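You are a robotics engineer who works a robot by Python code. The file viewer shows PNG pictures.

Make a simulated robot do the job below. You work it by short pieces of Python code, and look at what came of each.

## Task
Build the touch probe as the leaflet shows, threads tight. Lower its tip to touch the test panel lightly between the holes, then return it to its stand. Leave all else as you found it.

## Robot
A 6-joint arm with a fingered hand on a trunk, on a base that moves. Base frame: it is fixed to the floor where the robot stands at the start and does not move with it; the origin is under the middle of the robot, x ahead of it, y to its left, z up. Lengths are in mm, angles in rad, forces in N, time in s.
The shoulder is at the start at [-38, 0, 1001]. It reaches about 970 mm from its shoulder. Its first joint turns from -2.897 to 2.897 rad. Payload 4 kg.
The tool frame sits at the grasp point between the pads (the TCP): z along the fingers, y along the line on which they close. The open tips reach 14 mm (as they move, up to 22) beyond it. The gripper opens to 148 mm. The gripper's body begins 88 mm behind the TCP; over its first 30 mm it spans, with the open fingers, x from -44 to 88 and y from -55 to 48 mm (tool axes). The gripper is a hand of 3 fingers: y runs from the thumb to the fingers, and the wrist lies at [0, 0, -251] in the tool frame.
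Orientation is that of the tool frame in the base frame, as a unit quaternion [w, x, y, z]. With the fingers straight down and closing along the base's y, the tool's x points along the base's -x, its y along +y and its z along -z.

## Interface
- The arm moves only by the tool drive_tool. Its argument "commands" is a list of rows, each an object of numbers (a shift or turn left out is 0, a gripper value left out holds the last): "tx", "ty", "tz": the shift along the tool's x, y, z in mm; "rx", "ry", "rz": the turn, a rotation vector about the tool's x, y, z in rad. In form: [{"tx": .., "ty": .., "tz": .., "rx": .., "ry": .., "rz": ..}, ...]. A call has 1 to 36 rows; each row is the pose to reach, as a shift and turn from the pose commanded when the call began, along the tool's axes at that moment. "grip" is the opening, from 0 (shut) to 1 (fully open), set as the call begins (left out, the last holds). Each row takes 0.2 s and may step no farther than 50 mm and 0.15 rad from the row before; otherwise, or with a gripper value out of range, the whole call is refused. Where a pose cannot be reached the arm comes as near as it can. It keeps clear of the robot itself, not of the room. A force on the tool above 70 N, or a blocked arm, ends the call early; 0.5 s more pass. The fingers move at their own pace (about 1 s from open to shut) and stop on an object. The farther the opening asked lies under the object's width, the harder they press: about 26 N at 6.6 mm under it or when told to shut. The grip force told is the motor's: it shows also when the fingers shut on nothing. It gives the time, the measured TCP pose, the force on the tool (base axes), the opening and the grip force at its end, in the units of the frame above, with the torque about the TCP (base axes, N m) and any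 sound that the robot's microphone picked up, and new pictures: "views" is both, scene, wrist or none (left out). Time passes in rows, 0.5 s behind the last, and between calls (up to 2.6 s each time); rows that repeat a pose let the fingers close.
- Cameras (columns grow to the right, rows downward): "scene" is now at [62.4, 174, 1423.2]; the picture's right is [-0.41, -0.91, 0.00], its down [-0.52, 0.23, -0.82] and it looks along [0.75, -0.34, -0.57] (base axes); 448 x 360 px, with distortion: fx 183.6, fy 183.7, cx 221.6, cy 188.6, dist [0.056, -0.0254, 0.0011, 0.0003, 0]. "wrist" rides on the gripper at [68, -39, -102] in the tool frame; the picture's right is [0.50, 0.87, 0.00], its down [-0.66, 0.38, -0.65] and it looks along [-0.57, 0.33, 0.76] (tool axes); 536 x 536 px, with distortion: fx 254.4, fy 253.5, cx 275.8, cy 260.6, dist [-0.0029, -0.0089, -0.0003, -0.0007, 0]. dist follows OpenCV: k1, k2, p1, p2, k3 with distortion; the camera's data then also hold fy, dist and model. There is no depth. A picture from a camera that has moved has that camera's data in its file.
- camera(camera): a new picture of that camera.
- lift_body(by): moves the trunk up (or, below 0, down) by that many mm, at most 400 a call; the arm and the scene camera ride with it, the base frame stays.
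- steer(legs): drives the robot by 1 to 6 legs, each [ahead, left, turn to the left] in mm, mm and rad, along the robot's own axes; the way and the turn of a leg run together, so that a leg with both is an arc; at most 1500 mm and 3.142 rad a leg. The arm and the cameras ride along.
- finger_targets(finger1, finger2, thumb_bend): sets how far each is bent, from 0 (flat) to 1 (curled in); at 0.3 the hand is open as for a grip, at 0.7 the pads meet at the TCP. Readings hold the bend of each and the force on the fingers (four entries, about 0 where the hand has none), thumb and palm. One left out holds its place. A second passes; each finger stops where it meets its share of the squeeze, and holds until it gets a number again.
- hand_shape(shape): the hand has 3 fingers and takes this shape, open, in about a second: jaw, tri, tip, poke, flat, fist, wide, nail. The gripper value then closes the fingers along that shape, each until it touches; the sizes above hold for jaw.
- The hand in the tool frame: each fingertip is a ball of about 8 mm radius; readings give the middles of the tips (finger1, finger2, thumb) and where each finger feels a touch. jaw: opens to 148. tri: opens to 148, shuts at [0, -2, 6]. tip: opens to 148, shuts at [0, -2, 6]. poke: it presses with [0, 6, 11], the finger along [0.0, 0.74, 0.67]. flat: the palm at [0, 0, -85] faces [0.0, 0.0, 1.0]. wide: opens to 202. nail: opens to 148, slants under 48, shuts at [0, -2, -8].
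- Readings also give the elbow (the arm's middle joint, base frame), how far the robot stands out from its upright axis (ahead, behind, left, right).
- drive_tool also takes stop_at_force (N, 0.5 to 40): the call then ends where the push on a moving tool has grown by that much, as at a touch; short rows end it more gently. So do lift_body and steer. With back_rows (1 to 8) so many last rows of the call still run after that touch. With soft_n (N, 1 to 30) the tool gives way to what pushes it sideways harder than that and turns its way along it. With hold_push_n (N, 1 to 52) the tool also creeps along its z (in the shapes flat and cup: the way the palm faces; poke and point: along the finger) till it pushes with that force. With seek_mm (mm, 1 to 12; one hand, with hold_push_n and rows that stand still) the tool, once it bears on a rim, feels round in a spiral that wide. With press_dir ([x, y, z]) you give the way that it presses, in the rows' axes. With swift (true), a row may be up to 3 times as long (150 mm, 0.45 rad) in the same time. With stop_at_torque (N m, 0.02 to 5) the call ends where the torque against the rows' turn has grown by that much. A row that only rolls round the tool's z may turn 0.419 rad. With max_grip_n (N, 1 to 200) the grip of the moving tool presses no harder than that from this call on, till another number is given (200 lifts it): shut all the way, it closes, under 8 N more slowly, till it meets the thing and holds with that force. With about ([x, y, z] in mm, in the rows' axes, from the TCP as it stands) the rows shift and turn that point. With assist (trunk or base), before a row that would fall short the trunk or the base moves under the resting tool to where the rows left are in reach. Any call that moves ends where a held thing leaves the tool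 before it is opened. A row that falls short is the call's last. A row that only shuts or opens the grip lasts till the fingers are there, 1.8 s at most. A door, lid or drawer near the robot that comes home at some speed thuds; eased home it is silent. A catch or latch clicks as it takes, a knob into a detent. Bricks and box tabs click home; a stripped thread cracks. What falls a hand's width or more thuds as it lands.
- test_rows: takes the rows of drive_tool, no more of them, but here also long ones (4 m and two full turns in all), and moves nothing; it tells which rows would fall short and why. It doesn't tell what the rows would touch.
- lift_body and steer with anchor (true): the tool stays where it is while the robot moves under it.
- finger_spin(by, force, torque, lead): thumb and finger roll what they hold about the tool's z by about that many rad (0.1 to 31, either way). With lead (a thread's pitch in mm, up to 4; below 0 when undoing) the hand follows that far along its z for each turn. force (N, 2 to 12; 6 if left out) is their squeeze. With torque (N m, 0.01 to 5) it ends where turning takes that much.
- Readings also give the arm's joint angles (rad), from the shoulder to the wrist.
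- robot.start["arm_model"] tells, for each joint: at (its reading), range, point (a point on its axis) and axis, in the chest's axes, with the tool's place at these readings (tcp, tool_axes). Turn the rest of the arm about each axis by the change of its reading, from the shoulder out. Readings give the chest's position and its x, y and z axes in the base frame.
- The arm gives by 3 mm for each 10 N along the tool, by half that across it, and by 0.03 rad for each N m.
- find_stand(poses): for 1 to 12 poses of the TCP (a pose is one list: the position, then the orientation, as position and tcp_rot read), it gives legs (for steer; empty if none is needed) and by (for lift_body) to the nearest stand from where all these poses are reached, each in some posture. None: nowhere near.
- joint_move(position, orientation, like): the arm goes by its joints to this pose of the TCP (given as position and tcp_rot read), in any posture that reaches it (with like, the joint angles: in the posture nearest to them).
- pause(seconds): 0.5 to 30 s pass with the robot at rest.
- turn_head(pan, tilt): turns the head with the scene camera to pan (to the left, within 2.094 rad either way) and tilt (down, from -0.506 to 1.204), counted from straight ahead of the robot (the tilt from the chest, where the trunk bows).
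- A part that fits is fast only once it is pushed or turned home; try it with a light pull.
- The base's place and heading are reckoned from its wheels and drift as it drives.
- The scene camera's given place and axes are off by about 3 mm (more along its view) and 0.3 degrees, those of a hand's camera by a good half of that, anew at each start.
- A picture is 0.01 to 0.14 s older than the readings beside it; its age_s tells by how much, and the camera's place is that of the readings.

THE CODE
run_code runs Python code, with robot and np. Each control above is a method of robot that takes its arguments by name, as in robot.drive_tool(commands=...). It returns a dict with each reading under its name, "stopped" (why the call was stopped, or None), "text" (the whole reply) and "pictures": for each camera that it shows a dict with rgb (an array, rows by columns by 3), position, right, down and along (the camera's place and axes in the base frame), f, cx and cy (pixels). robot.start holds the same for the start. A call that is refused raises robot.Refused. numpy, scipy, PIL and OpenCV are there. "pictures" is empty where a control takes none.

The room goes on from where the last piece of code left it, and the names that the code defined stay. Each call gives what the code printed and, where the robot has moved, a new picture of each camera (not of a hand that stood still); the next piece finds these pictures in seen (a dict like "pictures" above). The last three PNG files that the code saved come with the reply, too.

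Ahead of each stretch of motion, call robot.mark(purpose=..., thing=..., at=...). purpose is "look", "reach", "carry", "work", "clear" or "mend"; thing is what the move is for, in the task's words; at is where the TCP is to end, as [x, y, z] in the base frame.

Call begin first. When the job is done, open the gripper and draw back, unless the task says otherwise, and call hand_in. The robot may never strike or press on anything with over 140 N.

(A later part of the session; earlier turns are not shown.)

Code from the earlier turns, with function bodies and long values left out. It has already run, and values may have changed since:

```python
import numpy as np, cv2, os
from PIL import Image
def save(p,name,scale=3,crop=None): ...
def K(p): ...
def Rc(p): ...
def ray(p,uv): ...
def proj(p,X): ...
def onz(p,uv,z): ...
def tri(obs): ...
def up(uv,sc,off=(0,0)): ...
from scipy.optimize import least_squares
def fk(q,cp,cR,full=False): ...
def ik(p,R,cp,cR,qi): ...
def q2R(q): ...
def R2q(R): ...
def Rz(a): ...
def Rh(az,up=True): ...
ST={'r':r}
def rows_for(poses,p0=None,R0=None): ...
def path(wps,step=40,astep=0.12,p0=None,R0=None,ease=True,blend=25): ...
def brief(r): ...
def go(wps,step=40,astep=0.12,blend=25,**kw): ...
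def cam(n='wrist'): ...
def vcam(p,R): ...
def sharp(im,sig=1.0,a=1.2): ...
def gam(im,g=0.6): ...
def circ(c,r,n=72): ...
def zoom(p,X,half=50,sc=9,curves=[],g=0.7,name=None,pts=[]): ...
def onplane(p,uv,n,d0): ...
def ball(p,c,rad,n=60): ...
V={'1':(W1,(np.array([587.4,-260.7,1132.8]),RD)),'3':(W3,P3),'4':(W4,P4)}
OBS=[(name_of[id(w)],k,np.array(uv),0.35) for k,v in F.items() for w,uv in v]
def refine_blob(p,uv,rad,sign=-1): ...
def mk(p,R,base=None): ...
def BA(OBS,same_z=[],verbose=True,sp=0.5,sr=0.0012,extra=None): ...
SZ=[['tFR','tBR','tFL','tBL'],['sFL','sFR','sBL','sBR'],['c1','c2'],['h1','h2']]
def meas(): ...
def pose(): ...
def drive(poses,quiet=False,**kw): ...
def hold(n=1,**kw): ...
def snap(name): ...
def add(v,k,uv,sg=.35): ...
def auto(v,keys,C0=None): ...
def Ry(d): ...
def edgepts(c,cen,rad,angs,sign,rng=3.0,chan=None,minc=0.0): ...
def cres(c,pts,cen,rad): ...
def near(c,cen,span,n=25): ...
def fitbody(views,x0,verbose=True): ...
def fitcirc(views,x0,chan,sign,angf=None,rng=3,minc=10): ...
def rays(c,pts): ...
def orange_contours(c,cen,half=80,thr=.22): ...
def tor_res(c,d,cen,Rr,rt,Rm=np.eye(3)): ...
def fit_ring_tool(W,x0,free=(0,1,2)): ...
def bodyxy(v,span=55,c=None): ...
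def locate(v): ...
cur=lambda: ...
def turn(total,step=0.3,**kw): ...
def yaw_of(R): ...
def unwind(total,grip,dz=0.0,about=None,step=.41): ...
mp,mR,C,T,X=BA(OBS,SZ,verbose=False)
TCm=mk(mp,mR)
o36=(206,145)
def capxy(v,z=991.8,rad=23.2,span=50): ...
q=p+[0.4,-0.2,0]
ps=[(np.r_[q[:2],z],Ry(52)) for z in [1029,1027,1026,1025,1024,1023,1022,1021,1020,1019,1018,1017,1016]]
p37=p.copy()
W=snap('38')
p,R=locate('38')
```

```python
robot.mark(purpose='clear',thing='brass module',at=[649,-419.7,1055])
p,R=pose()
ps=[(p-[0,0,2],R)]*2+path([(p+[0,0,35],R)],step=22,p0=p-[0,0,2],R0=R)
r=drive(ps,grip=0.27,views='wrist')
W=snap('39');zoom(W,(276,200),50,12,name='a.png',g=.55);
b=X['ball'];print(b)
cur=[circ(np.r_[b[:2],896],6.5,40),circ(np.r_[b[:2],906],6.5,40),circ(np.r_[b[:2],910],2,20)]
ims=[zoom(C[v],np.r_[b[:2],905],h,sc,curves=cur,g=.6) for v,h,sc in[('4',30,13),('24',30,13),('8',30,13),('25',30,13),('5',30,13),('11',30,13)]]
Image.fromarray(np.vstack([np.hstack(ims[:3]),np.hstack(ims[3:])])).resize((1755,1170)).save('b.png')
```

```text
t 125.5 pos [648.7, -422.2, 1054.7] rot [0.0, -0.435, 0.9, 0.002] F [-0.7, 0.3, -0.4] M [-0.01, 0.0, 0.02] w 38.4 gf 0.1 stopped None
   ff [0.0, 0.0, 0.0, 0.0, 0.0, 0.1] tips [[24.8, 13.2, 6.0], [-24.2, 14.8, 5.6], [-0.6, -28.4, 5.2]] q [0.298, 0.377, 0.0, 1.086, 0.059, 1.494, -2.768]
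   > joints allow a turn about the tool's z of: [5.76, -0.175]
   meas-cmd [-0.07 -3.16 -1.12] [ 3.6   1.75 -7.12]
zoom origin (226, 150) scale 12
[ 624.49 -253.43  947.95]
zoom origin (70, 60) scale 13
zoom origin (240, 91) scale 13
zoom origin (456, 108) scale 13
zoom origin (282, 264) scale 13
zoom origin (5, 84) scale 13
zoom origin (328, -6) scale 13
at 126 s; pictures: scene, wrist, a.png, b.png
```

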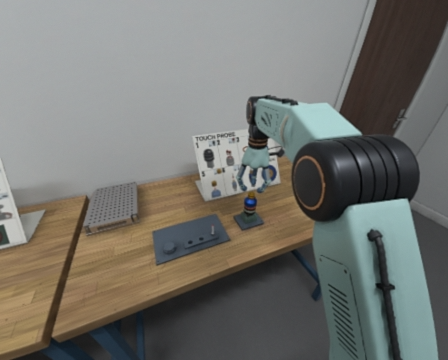

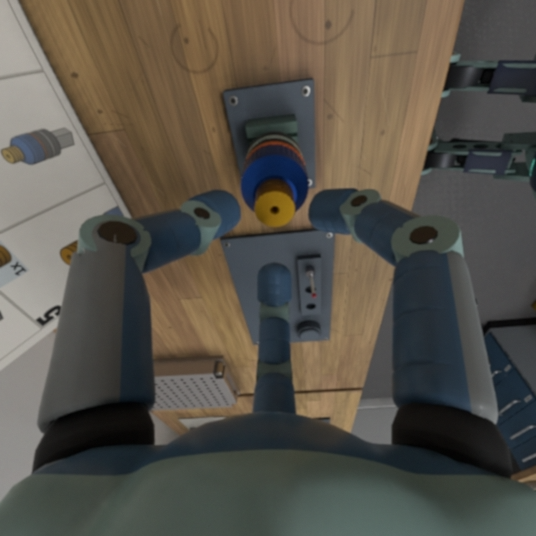

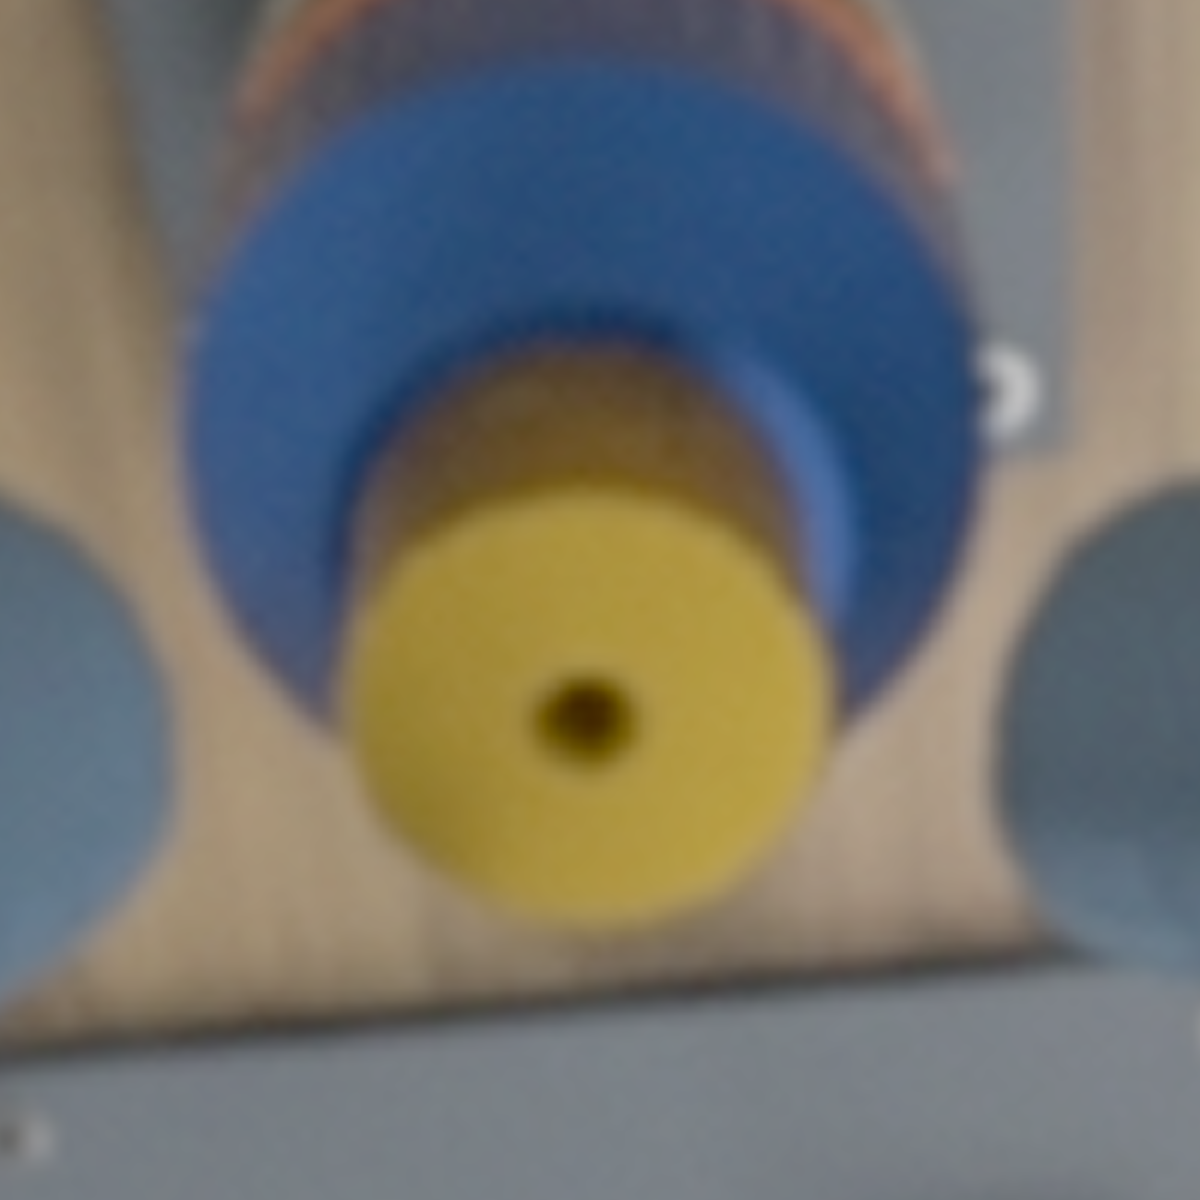

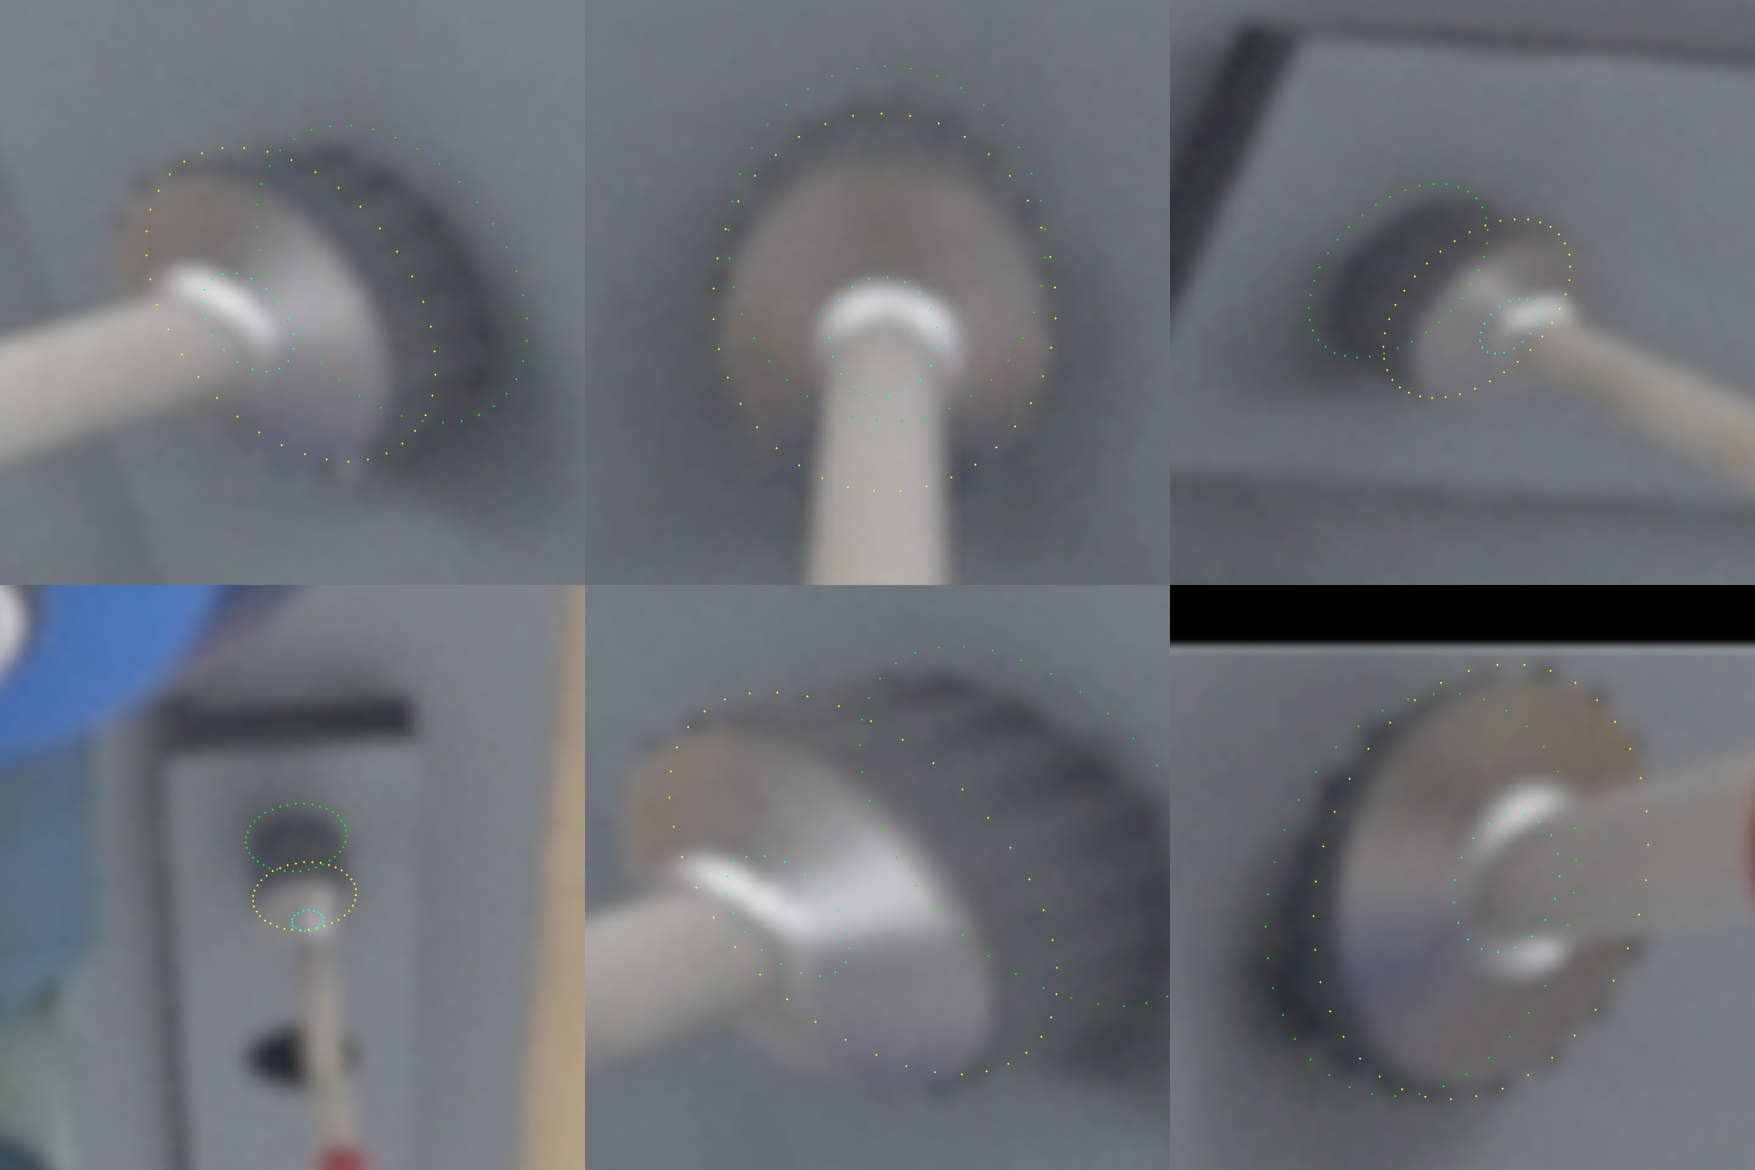

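```python
auto('39',['sFR','sBR']);add('39','ball',(314.3,293.6),.5)
p,R=locate('39');print([onz(C['39'],up((586,720),12,(226,150)),z) for z in(1018,1019,1020)],capxy('39'),bodyxy('39'))
robot.mark(purpose='reach',thing='stylus',at=[624.5,-253.4,912.5])
ST['cmd']=(0.65*p+0.35*pose()[0],Rz(-.003)@Ry(52));b=X['ball']
ps=path([([628,-285,1055],Ry(52)),(np.r_[b[:2],1030],Ry(52)),(np.r_[b[:2],975],Ry(52))],step=35,blend=18)
ps+=[(np.r_[b[:2],z],Ry(52)) for z in(960,946,936,931,930)]
r=drive(ps,grip=0.17,views='wrist')
W=snap('40');save(W,'b.png',2);zoom(W,(276,245),60,10,name='a.png',g=.6);
```

```text
39 sFR [304.74  90.94] [ 0.14 -1.52]
39 sBR [232.42 100.46] [-0.34 -1.35]
located 39 [ 648.9  -421.29 1055.59] cost 5.48910909567052
[array([ 648.78, -419.19, 1018.  ]), array([ 648.7 , -419.76, 1019.  ]), array([ 648.61, -420.33, 1020.  ])] (array([ 648.62, -420.52]), 25) [ 648.77 -420.05]
t 128.4 pos [624.5, -253.3, 930.4] rot [-0.001, -0.435, 0.9, 0.003] F [0.1, -0.1, 0.9] M [0.01, -0.02, -0.01] w 25.1 gf 0.0 stopped None
   ff [0.1, 0.0, 0.1, 0.1, 0.1, 0.0] tips [[16.7, 10.6, 6.1], [-18.9, 9.8, 5.7], [0.2, -20.8, 5.3]] q [-0.038, 0.309, 0.0, 1.555, -0.005, 1.084, -2.431]
   > joints allow a turn about the tool's z of: [5.411, -0.524]
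   meas-cmd [0.01 0.13 0.4 ] [ 4.52  4.43 -7.12]
zoom origin (216, 185) scale 10
at 128 s; pictures: scene, wrist, b.png, a.png
```

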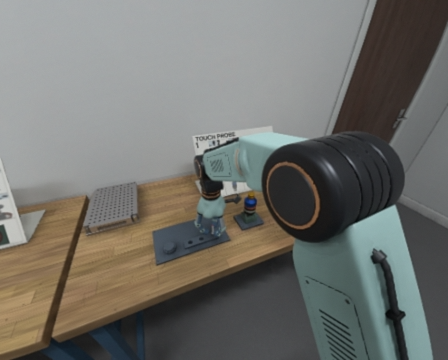

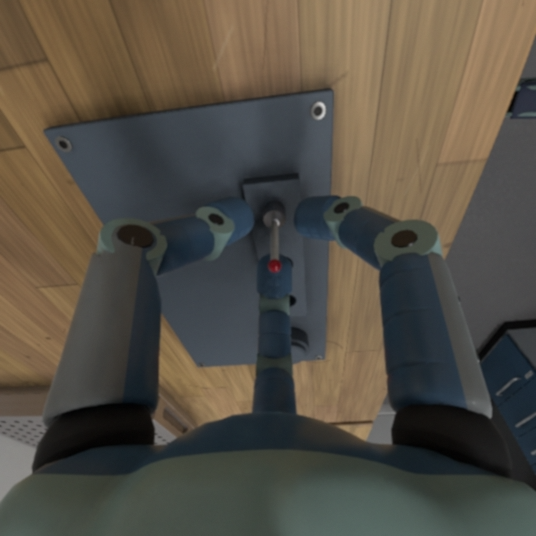

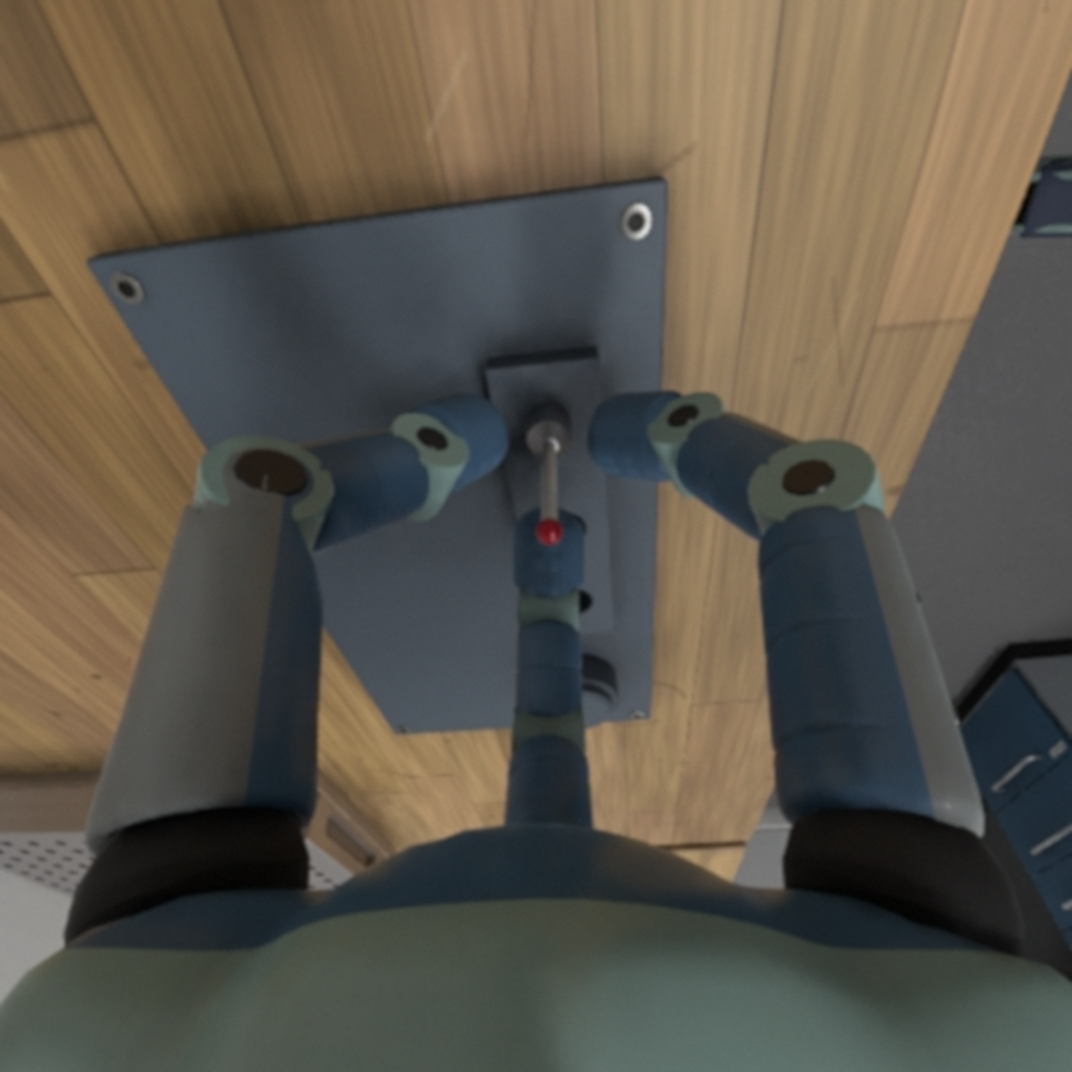

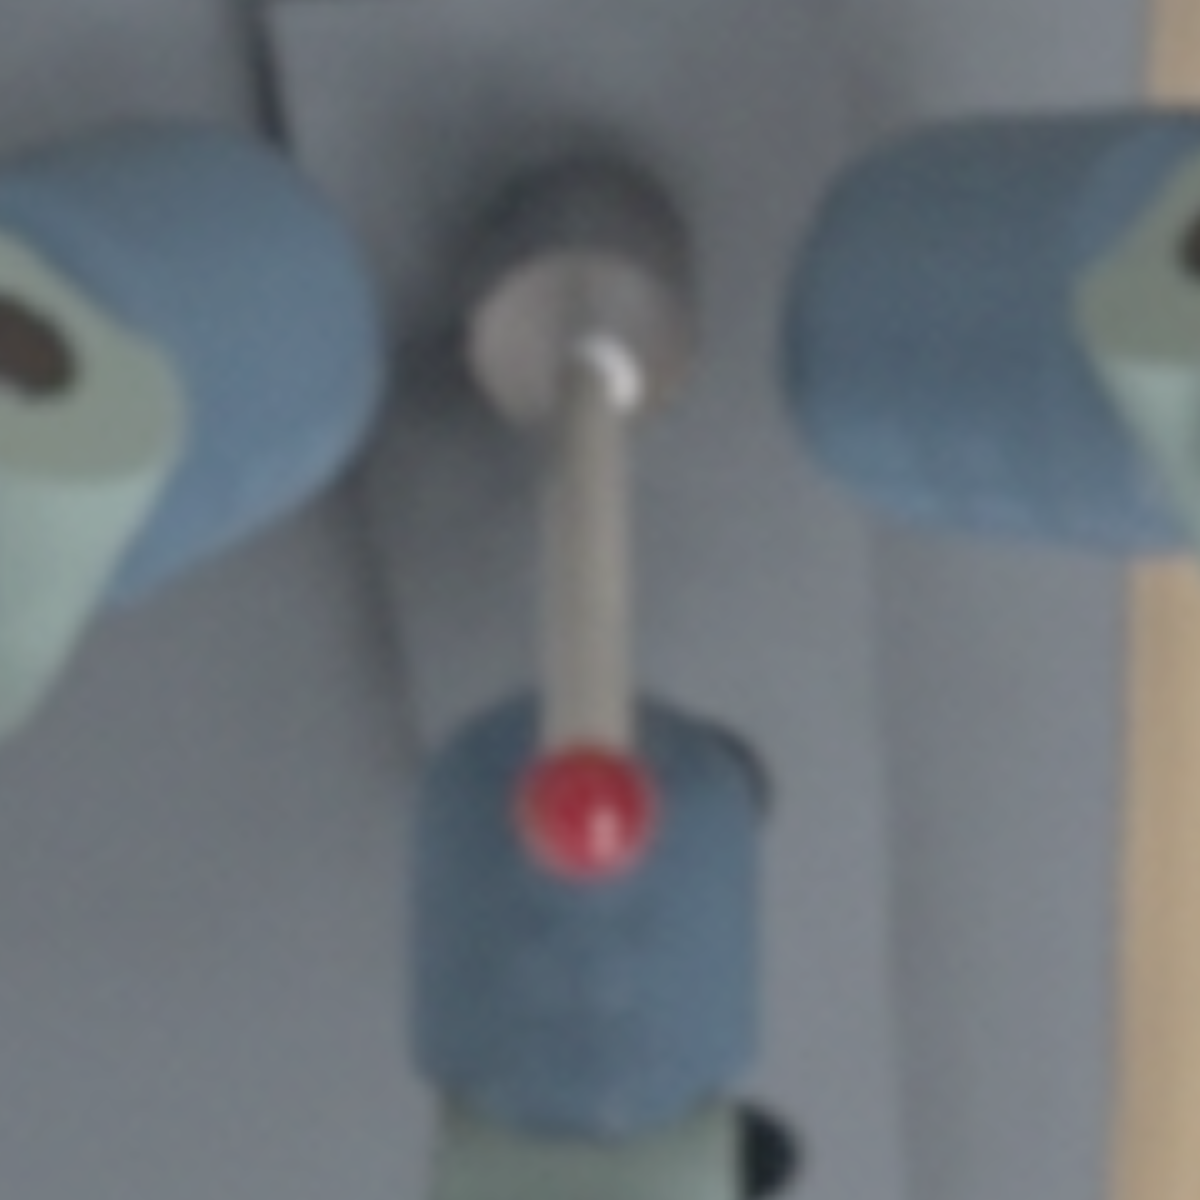

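```python
auto('40',['tBR']);add('40','tFR',refine_blob(V['40'][0],(318,110.3),4),.5);add('40','ball',up((586,808),10,(216,185)))
mp,mR,C,T,X=BA(OBS,SZ,verbose=False);TCm=mk(mp,mR);p,R=T['40'];print(mp,p,X['ball'],X['h2'],'ball in tool',R.T@(X['ball']-p))
print('hub',[onz(C['40'],up((581,345),10,(216,185)),z) for z in(908,909.5,911)])
ST['cmd']=(0.7*p+0.3*pose()[0],Ry(52));b=X['ball']
ps=[(np.r_[b[:2],z],Ry(52)) for z in(926,921,917,915,914,913,912,911,910)]
r=drive(ps,stop_at_force=2.5,views='wrist')
W=snap('41');zoom(W,(276,245),60,10,name='a.png',g=.6);
```

```text
40 tBR [ 62.44 144.05] [-3.15 -1.86]
[  67.34  -38.41 -101.99] [ 624.89 -252.26  929.9 ] [ 624.63 -253.72  947.96] [ 626.11 -208.7   896.89] ball in tool [  1.31  -0.63 -18.06]
hub [array([ 624.97, -252.99,  908.  ]), array([ 624.83, -253.91,  909.5 ]), array([ 624.69, -254.83,  911.  ])]
t 130.5 pos [624.9, -252.2, 912.6] rot [0.0, -0.435, 0.901, 0.002] F [0.0, 0.5, 2.6] M [0.02, -0.01, 0.01] w 25.0 gf 0.2 stopped None
   ff [0.1, 1.6, 0.1, 0.0, 0.9, 0.1] tips [[16.7, 10.6, 6.1], [-18.9, 9.8, 5.7], [0.2, -20.8, 5.3]] q [-0.035, 0.328, 0.0, 1.578, -0.005, 1.04, -2.433]
   > touch: [-, [-17.5, 8.5, 14.5], [5.1, -21.8, 15.2]]
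   > joints allow a turn about the tool's z of: [5.411, -0.524]
   meas-cmd [0.27 1.52 2.6 ] [ 3.59  1.75 -7.99]
zoom origin (216, 185) scale 10
at 131 s; pictures: scene, wrist, a.png
```

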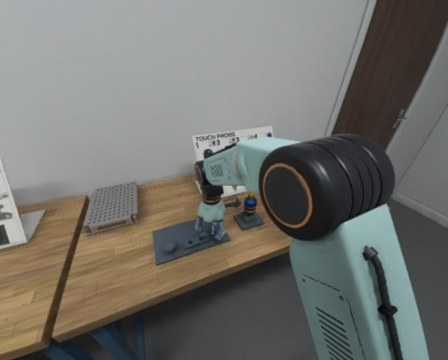

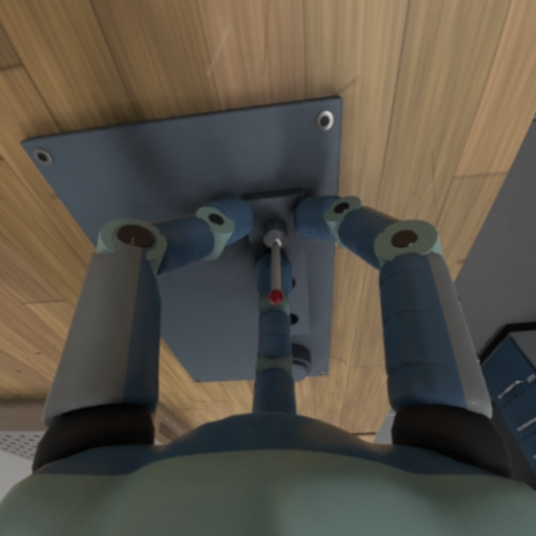

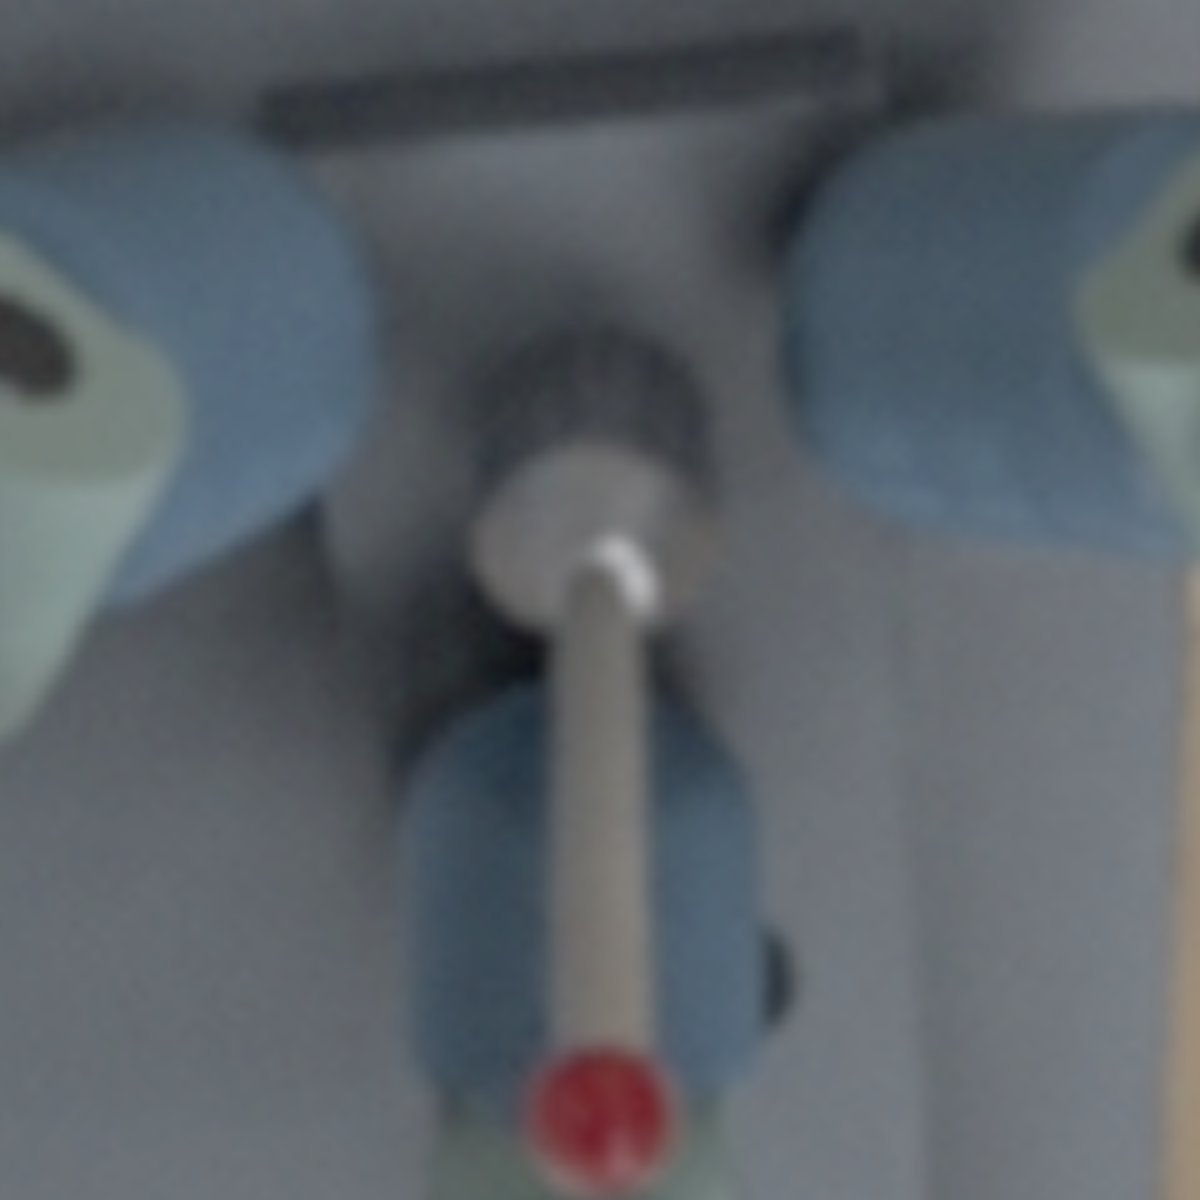

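```python
p,R=pose();p2=p+R@np.array([1.0,-0.2,-2.0])
r=drive([(p2,R)])
r=hold(1,grip=0,max_grip_n=12,views='wrist')
W=snap('42');zoom(W,(276,250),60,10,name='a.png',g=.6);
```

```text
t 131.1 pos [624.6, -254.1, 912.0] rot [-0.001, -0.435, 0.901, 0.001] F [-0.4, 0.2, -0.6] M [-0.02, 0.0, -0.01] w 25.1 gf 0.0 stopped None
   ff [0.0, 0.0, 0.0, 0.1, 0.0, 0.0] tips [[16.7, 10.6, 6.1], [-18.9, 9.8, 5.7], [0.2, -20.8, 5.3]] q [-0.033, 0.326, 0.0, 1.58, -0.003, 1.042, -2.436]
   > joints allow a turn about the tool's z of: [5.411, -0.524]
   meas-cmd [0.43 0.53 0.  ] [ 0.92  2.67 -7.99]
t 132.6 pos [624.8, -254.0, 911.7] rot [-0.001, -0.435, 0.901, 0.001] F [0.5, 0.2, -0.2] M [0.0, 0.01, -0.01] w 8.4 gf 11.6 stopped None
   ff [11.5, 11.2, 0.1, 0.0, 11.0, 0.0] tips [[10.1, 3.8, 5.8], [-8.4, 5.7, 4.8], [0.4, -11.1, 4.9]] q [-0.033, 0.326, 0.0, 1.58, -0.003, 1.042, -2.436]
   > mean force: [0.05, 0.1, 0.12]
   > touch: [[6.8, 2.9, 4.7], [-5.3, 2.8, 5.2], [-0.4, -4.4, 5.0]]
   > joints allow a turn about the tool's z of: [5.411, -0.524]
   meas-cmd [ 0.63  0.63 -0.3 ] [ 0.92  2.67 -7.99]
zoom origin (216, 190) scale 10
at 133 s; pictures: scene, wrist, a.png
```

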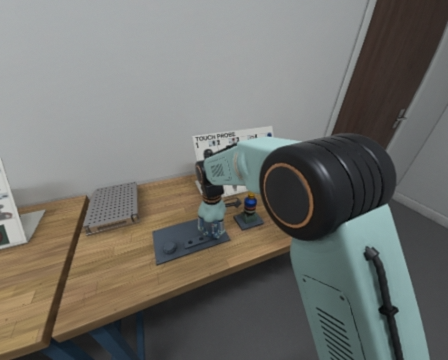

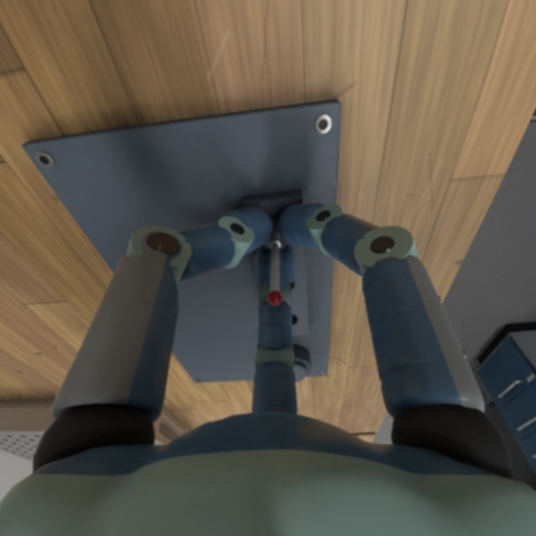

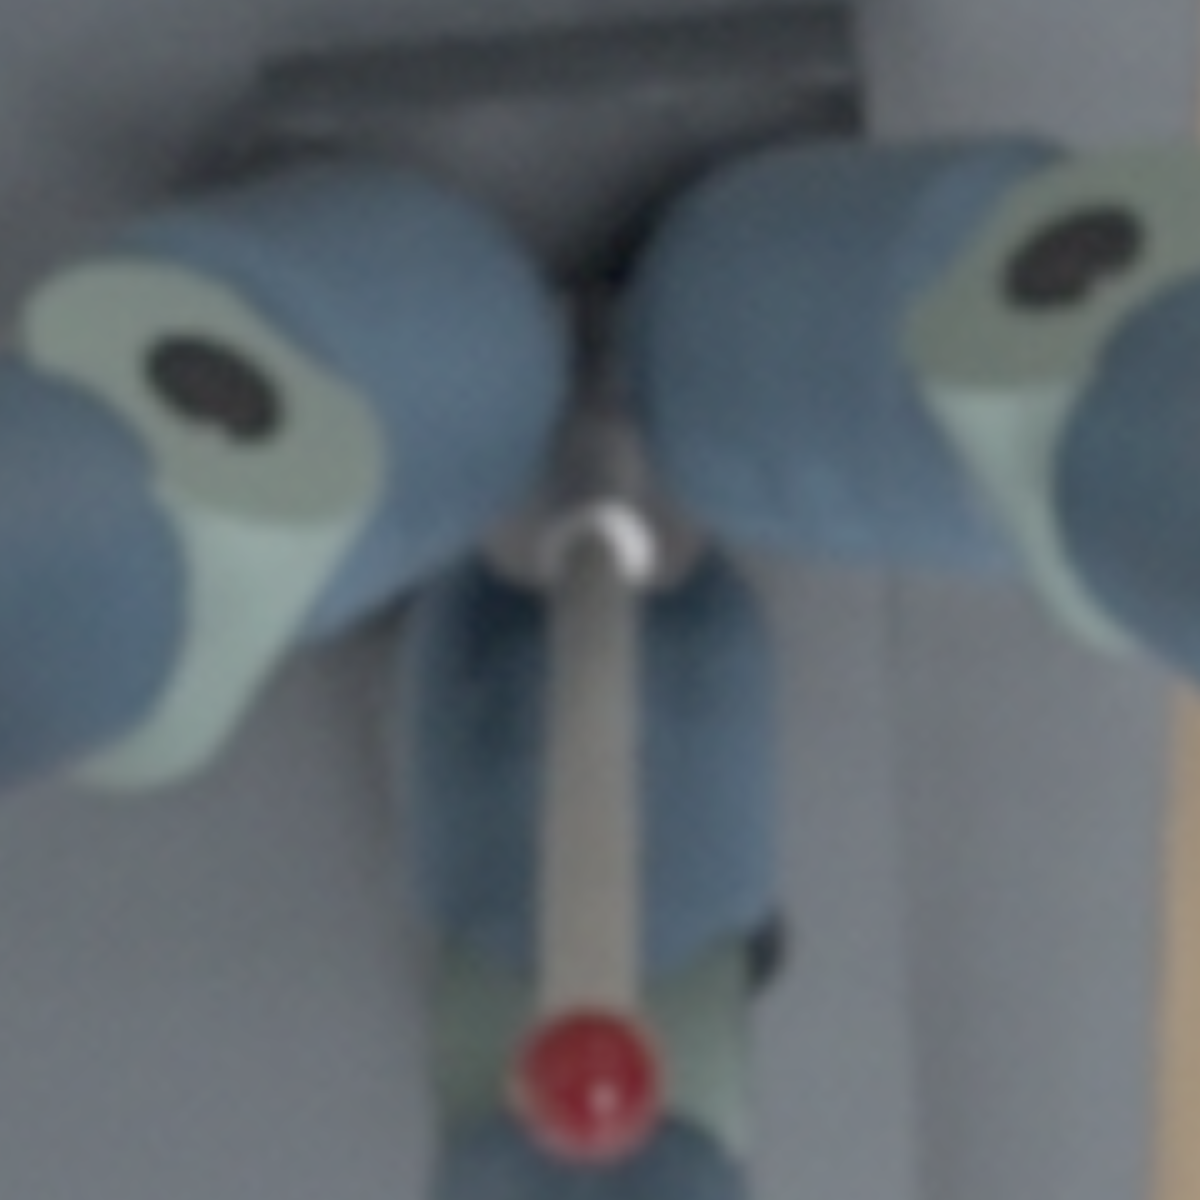

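```python
robot.mark(purpose='carry',thing='stylus',at=[648.8,-420,1037])
ST['cmd']=(np.array([624.6,-253.7,911.9]),Ry(52));p=pose()[0]
ps=[(p+[0,0,dz],Ry(52)) for dz in(2,5,10,22)]
tg=np.array([648.9,-420.2])
ps+=path([(p+[0,0,140],Ry(52)),([642,-375,1085],Ry(52)),(np.r_[tg,1085],Ry(52)),(np.r_[tg,1064],Ry(52))],step=34,blend=18,p0=ps[-1][0],R0=Ry(52))
ps+=[(np.r_[tg,z],Ry(52)) for z in(1058,1054,1052)]
r=drive(ps,views='wrist')
W=snap('43');save(W,'b.png',2);zoom(W,(276,245),65,10,name='a.png',g=.55);
```

```text
t 136.3 pos [648.3, -419.7, 1052.0] rot [-0.002, -0.435, 0.9, 0.002] F [0.2, 0.1, -0.7] M [0.03, 0.02, 0.0] w 8.3 gf 12.1 stopped None
   ff [10.1, 10.6, 0.0, 0.0, 11.0, 0.0] tips [[10.1, 4.9, 4.9], [-9.9, 6.0, 6.2], [0.4, -11.1, 4.9]] q [0.295, 0.375, 0.0, 1.096, 0.059, 1.485, -2.766]
   > touch: [[6.7, 3.3, 4.9], [-5.1, 3.0, 5.8], [0.2, -5.1, 4.8]]
   > joints allow a turn about the tool's z of: [5.76, -0.175]
   meas-cmd [-0.6  0.5  0. ] [ 1.84  5.35 -7.12]
zoom origin (211, 180) scale 10
at 136 s; pictures: scene, wrist, b.png, a.png
```

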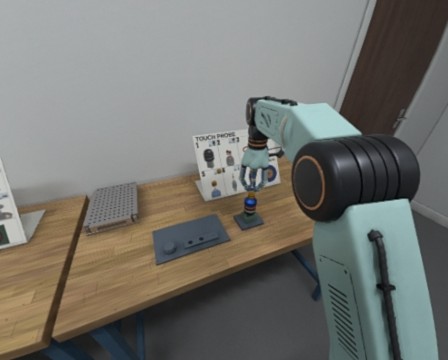

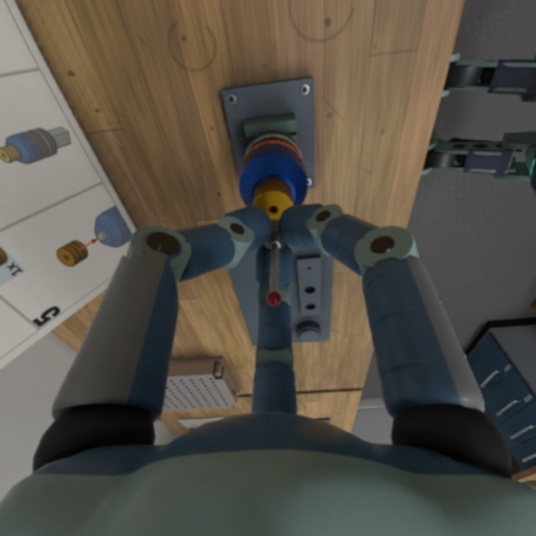

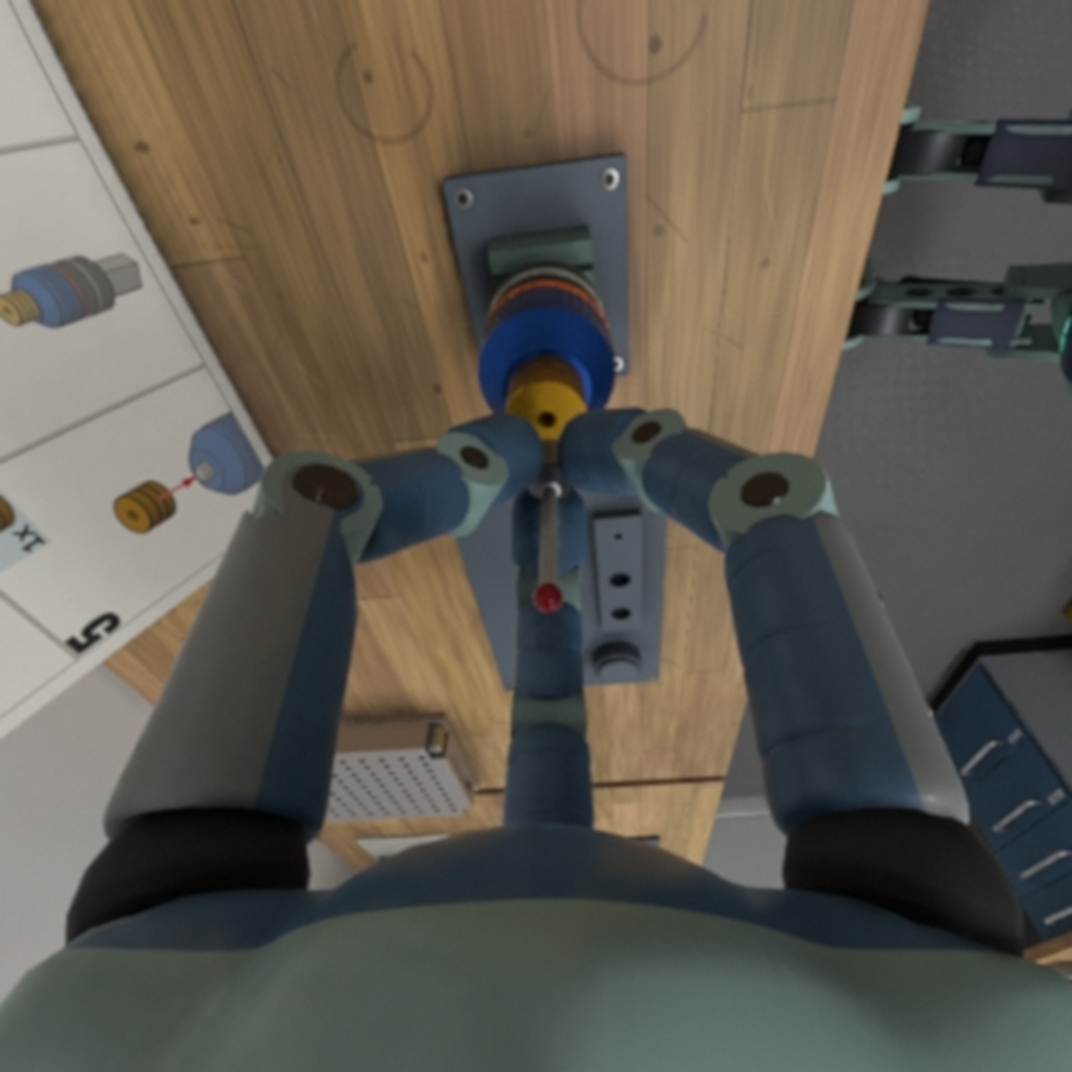

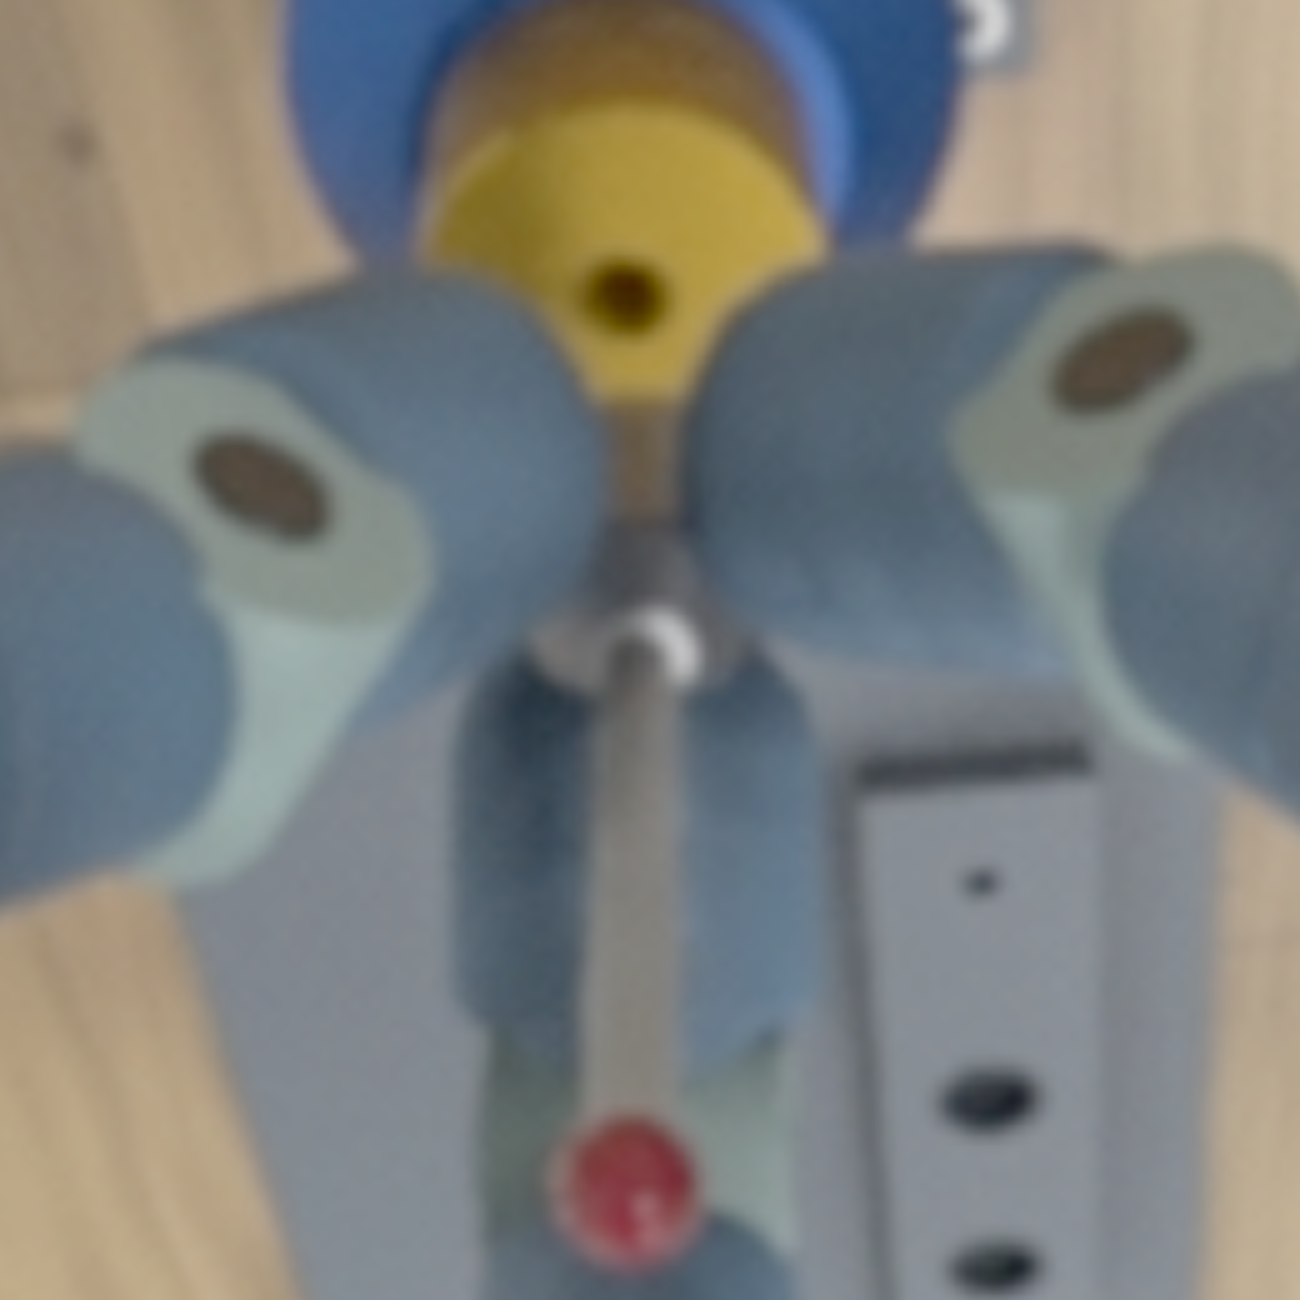

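```python
o43=(211,180)
auto('43',['sFR','sBR']);add('43','h2',up((990,1101),10,o43));add('43','h1',up((994,1268),10,o43))
p,R=locate('43');print('cap',capxy('43'),'body',bodyxy('43'))
print('hole',[onz(C['43'],up((626,297),10,o43),z) for z in(1018.5,1019.3,1020)])
pts=[]
for uv,z,rr in[((630,1188),-36.1,0),((640,520),2.4,6),((640,400),14.5,6)]:
    e=onz(TCm,up(uv,10,o43),z)-rr*np.array([.866,-.5,0]);print(z,e,p+R@e);pts.append(e)
print('at grasp: ball',onz(TCm,up((589,1083),10,(216,190)),-36.1))
auto('42',['tBR']) if False else None
```

```text
43 sFR [303.94  89.32] [-0.68 -1.57]
43 sBR [230.84  99.08] [-0.83 -1.37]
located 43 [ 648.08 -419.84 1052.08] cost 1.2004523475726465
cap (array([ 648.64, -420.89]), 25) body [ 648.81 -420.3 ]
hole [array([ 648.55, -420.17, 1018.5 ]), array([ 648.48, -420.62, 1019.3 ]), array([ 648.42, -421.02, 1020.  ])]
-36.1 [  0.1   -0.21 -36.1 ] [ 648.29 -420.17 1088.18]
2.4 [-0.21  0.4   2.4 ] [ 647.89 -419.41 1049.68]
14.5 [-0.73  0.7  14.5 ] [ 647.96 -418.78 1037.59]
at grasp: ball [  0.53  -0.06 -36.1 ]
at 136 s; pictures: none, as the robot has not moved
```

```python
ST['cmd']=(p.copy(),Ry(52));q=p+[0.6,-1.0,0]
ps=[(np.r_[q[:2],z],Ry(52)) for z in [1050,1047,1044.5,1043,1042.5]]
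r=drive(ps,stop_at_force=3,views='wrist')
W=snap('44');auto('44',['sFR','sBR']);p,R=locate('44');print('cap',capxy('44'))
zoom(W,(276,245),65,10,name='a.png',g=.55);
```

```text
t 137.7 pos [648.1, -420.8, 1043.3] rot [-0.001, -0.434, 0.901, 0.003] F [0.0, 0.2, -0.3] M [0.01, 0.02, 0.02] w 8.4 gf 11.7 stopped None
   ff [9.5, 11.0, 0.0, 0.1, 11.1, 0.0] tips [[10.1, 4.9, 4.9], [-10.1, 5.0, 6.0], [0.4, -11.1, 4.9]] q [0.297, 0.377, 0.0, 1.122, 0.059, 1.459, -2.768]
   > touch: [[5.0, 3.4, 4.9], [-5.1, 2.4, 5.5], [0.3, -4.3, 4.6]]
   > joints allow a turn about the tool's z of: [5.76, -0.175]
   meas-cmd [-0.58  0.04  0.8 ] [ 4.52  4.43 -9.79]
44 sFR [305.52  93.26] [-0.43 -0.13]
44 sBR [230.27 103.15] [-0.55 -0.12]
located 44 [ 648.6  -421.31 1043.23] cost 0.08903461387147527
cap (array([ 648.73, -420.59]), 25)
zoom origin (211, 180) scale 10
at 138 s; pictures: scene, wrist, a.png
```

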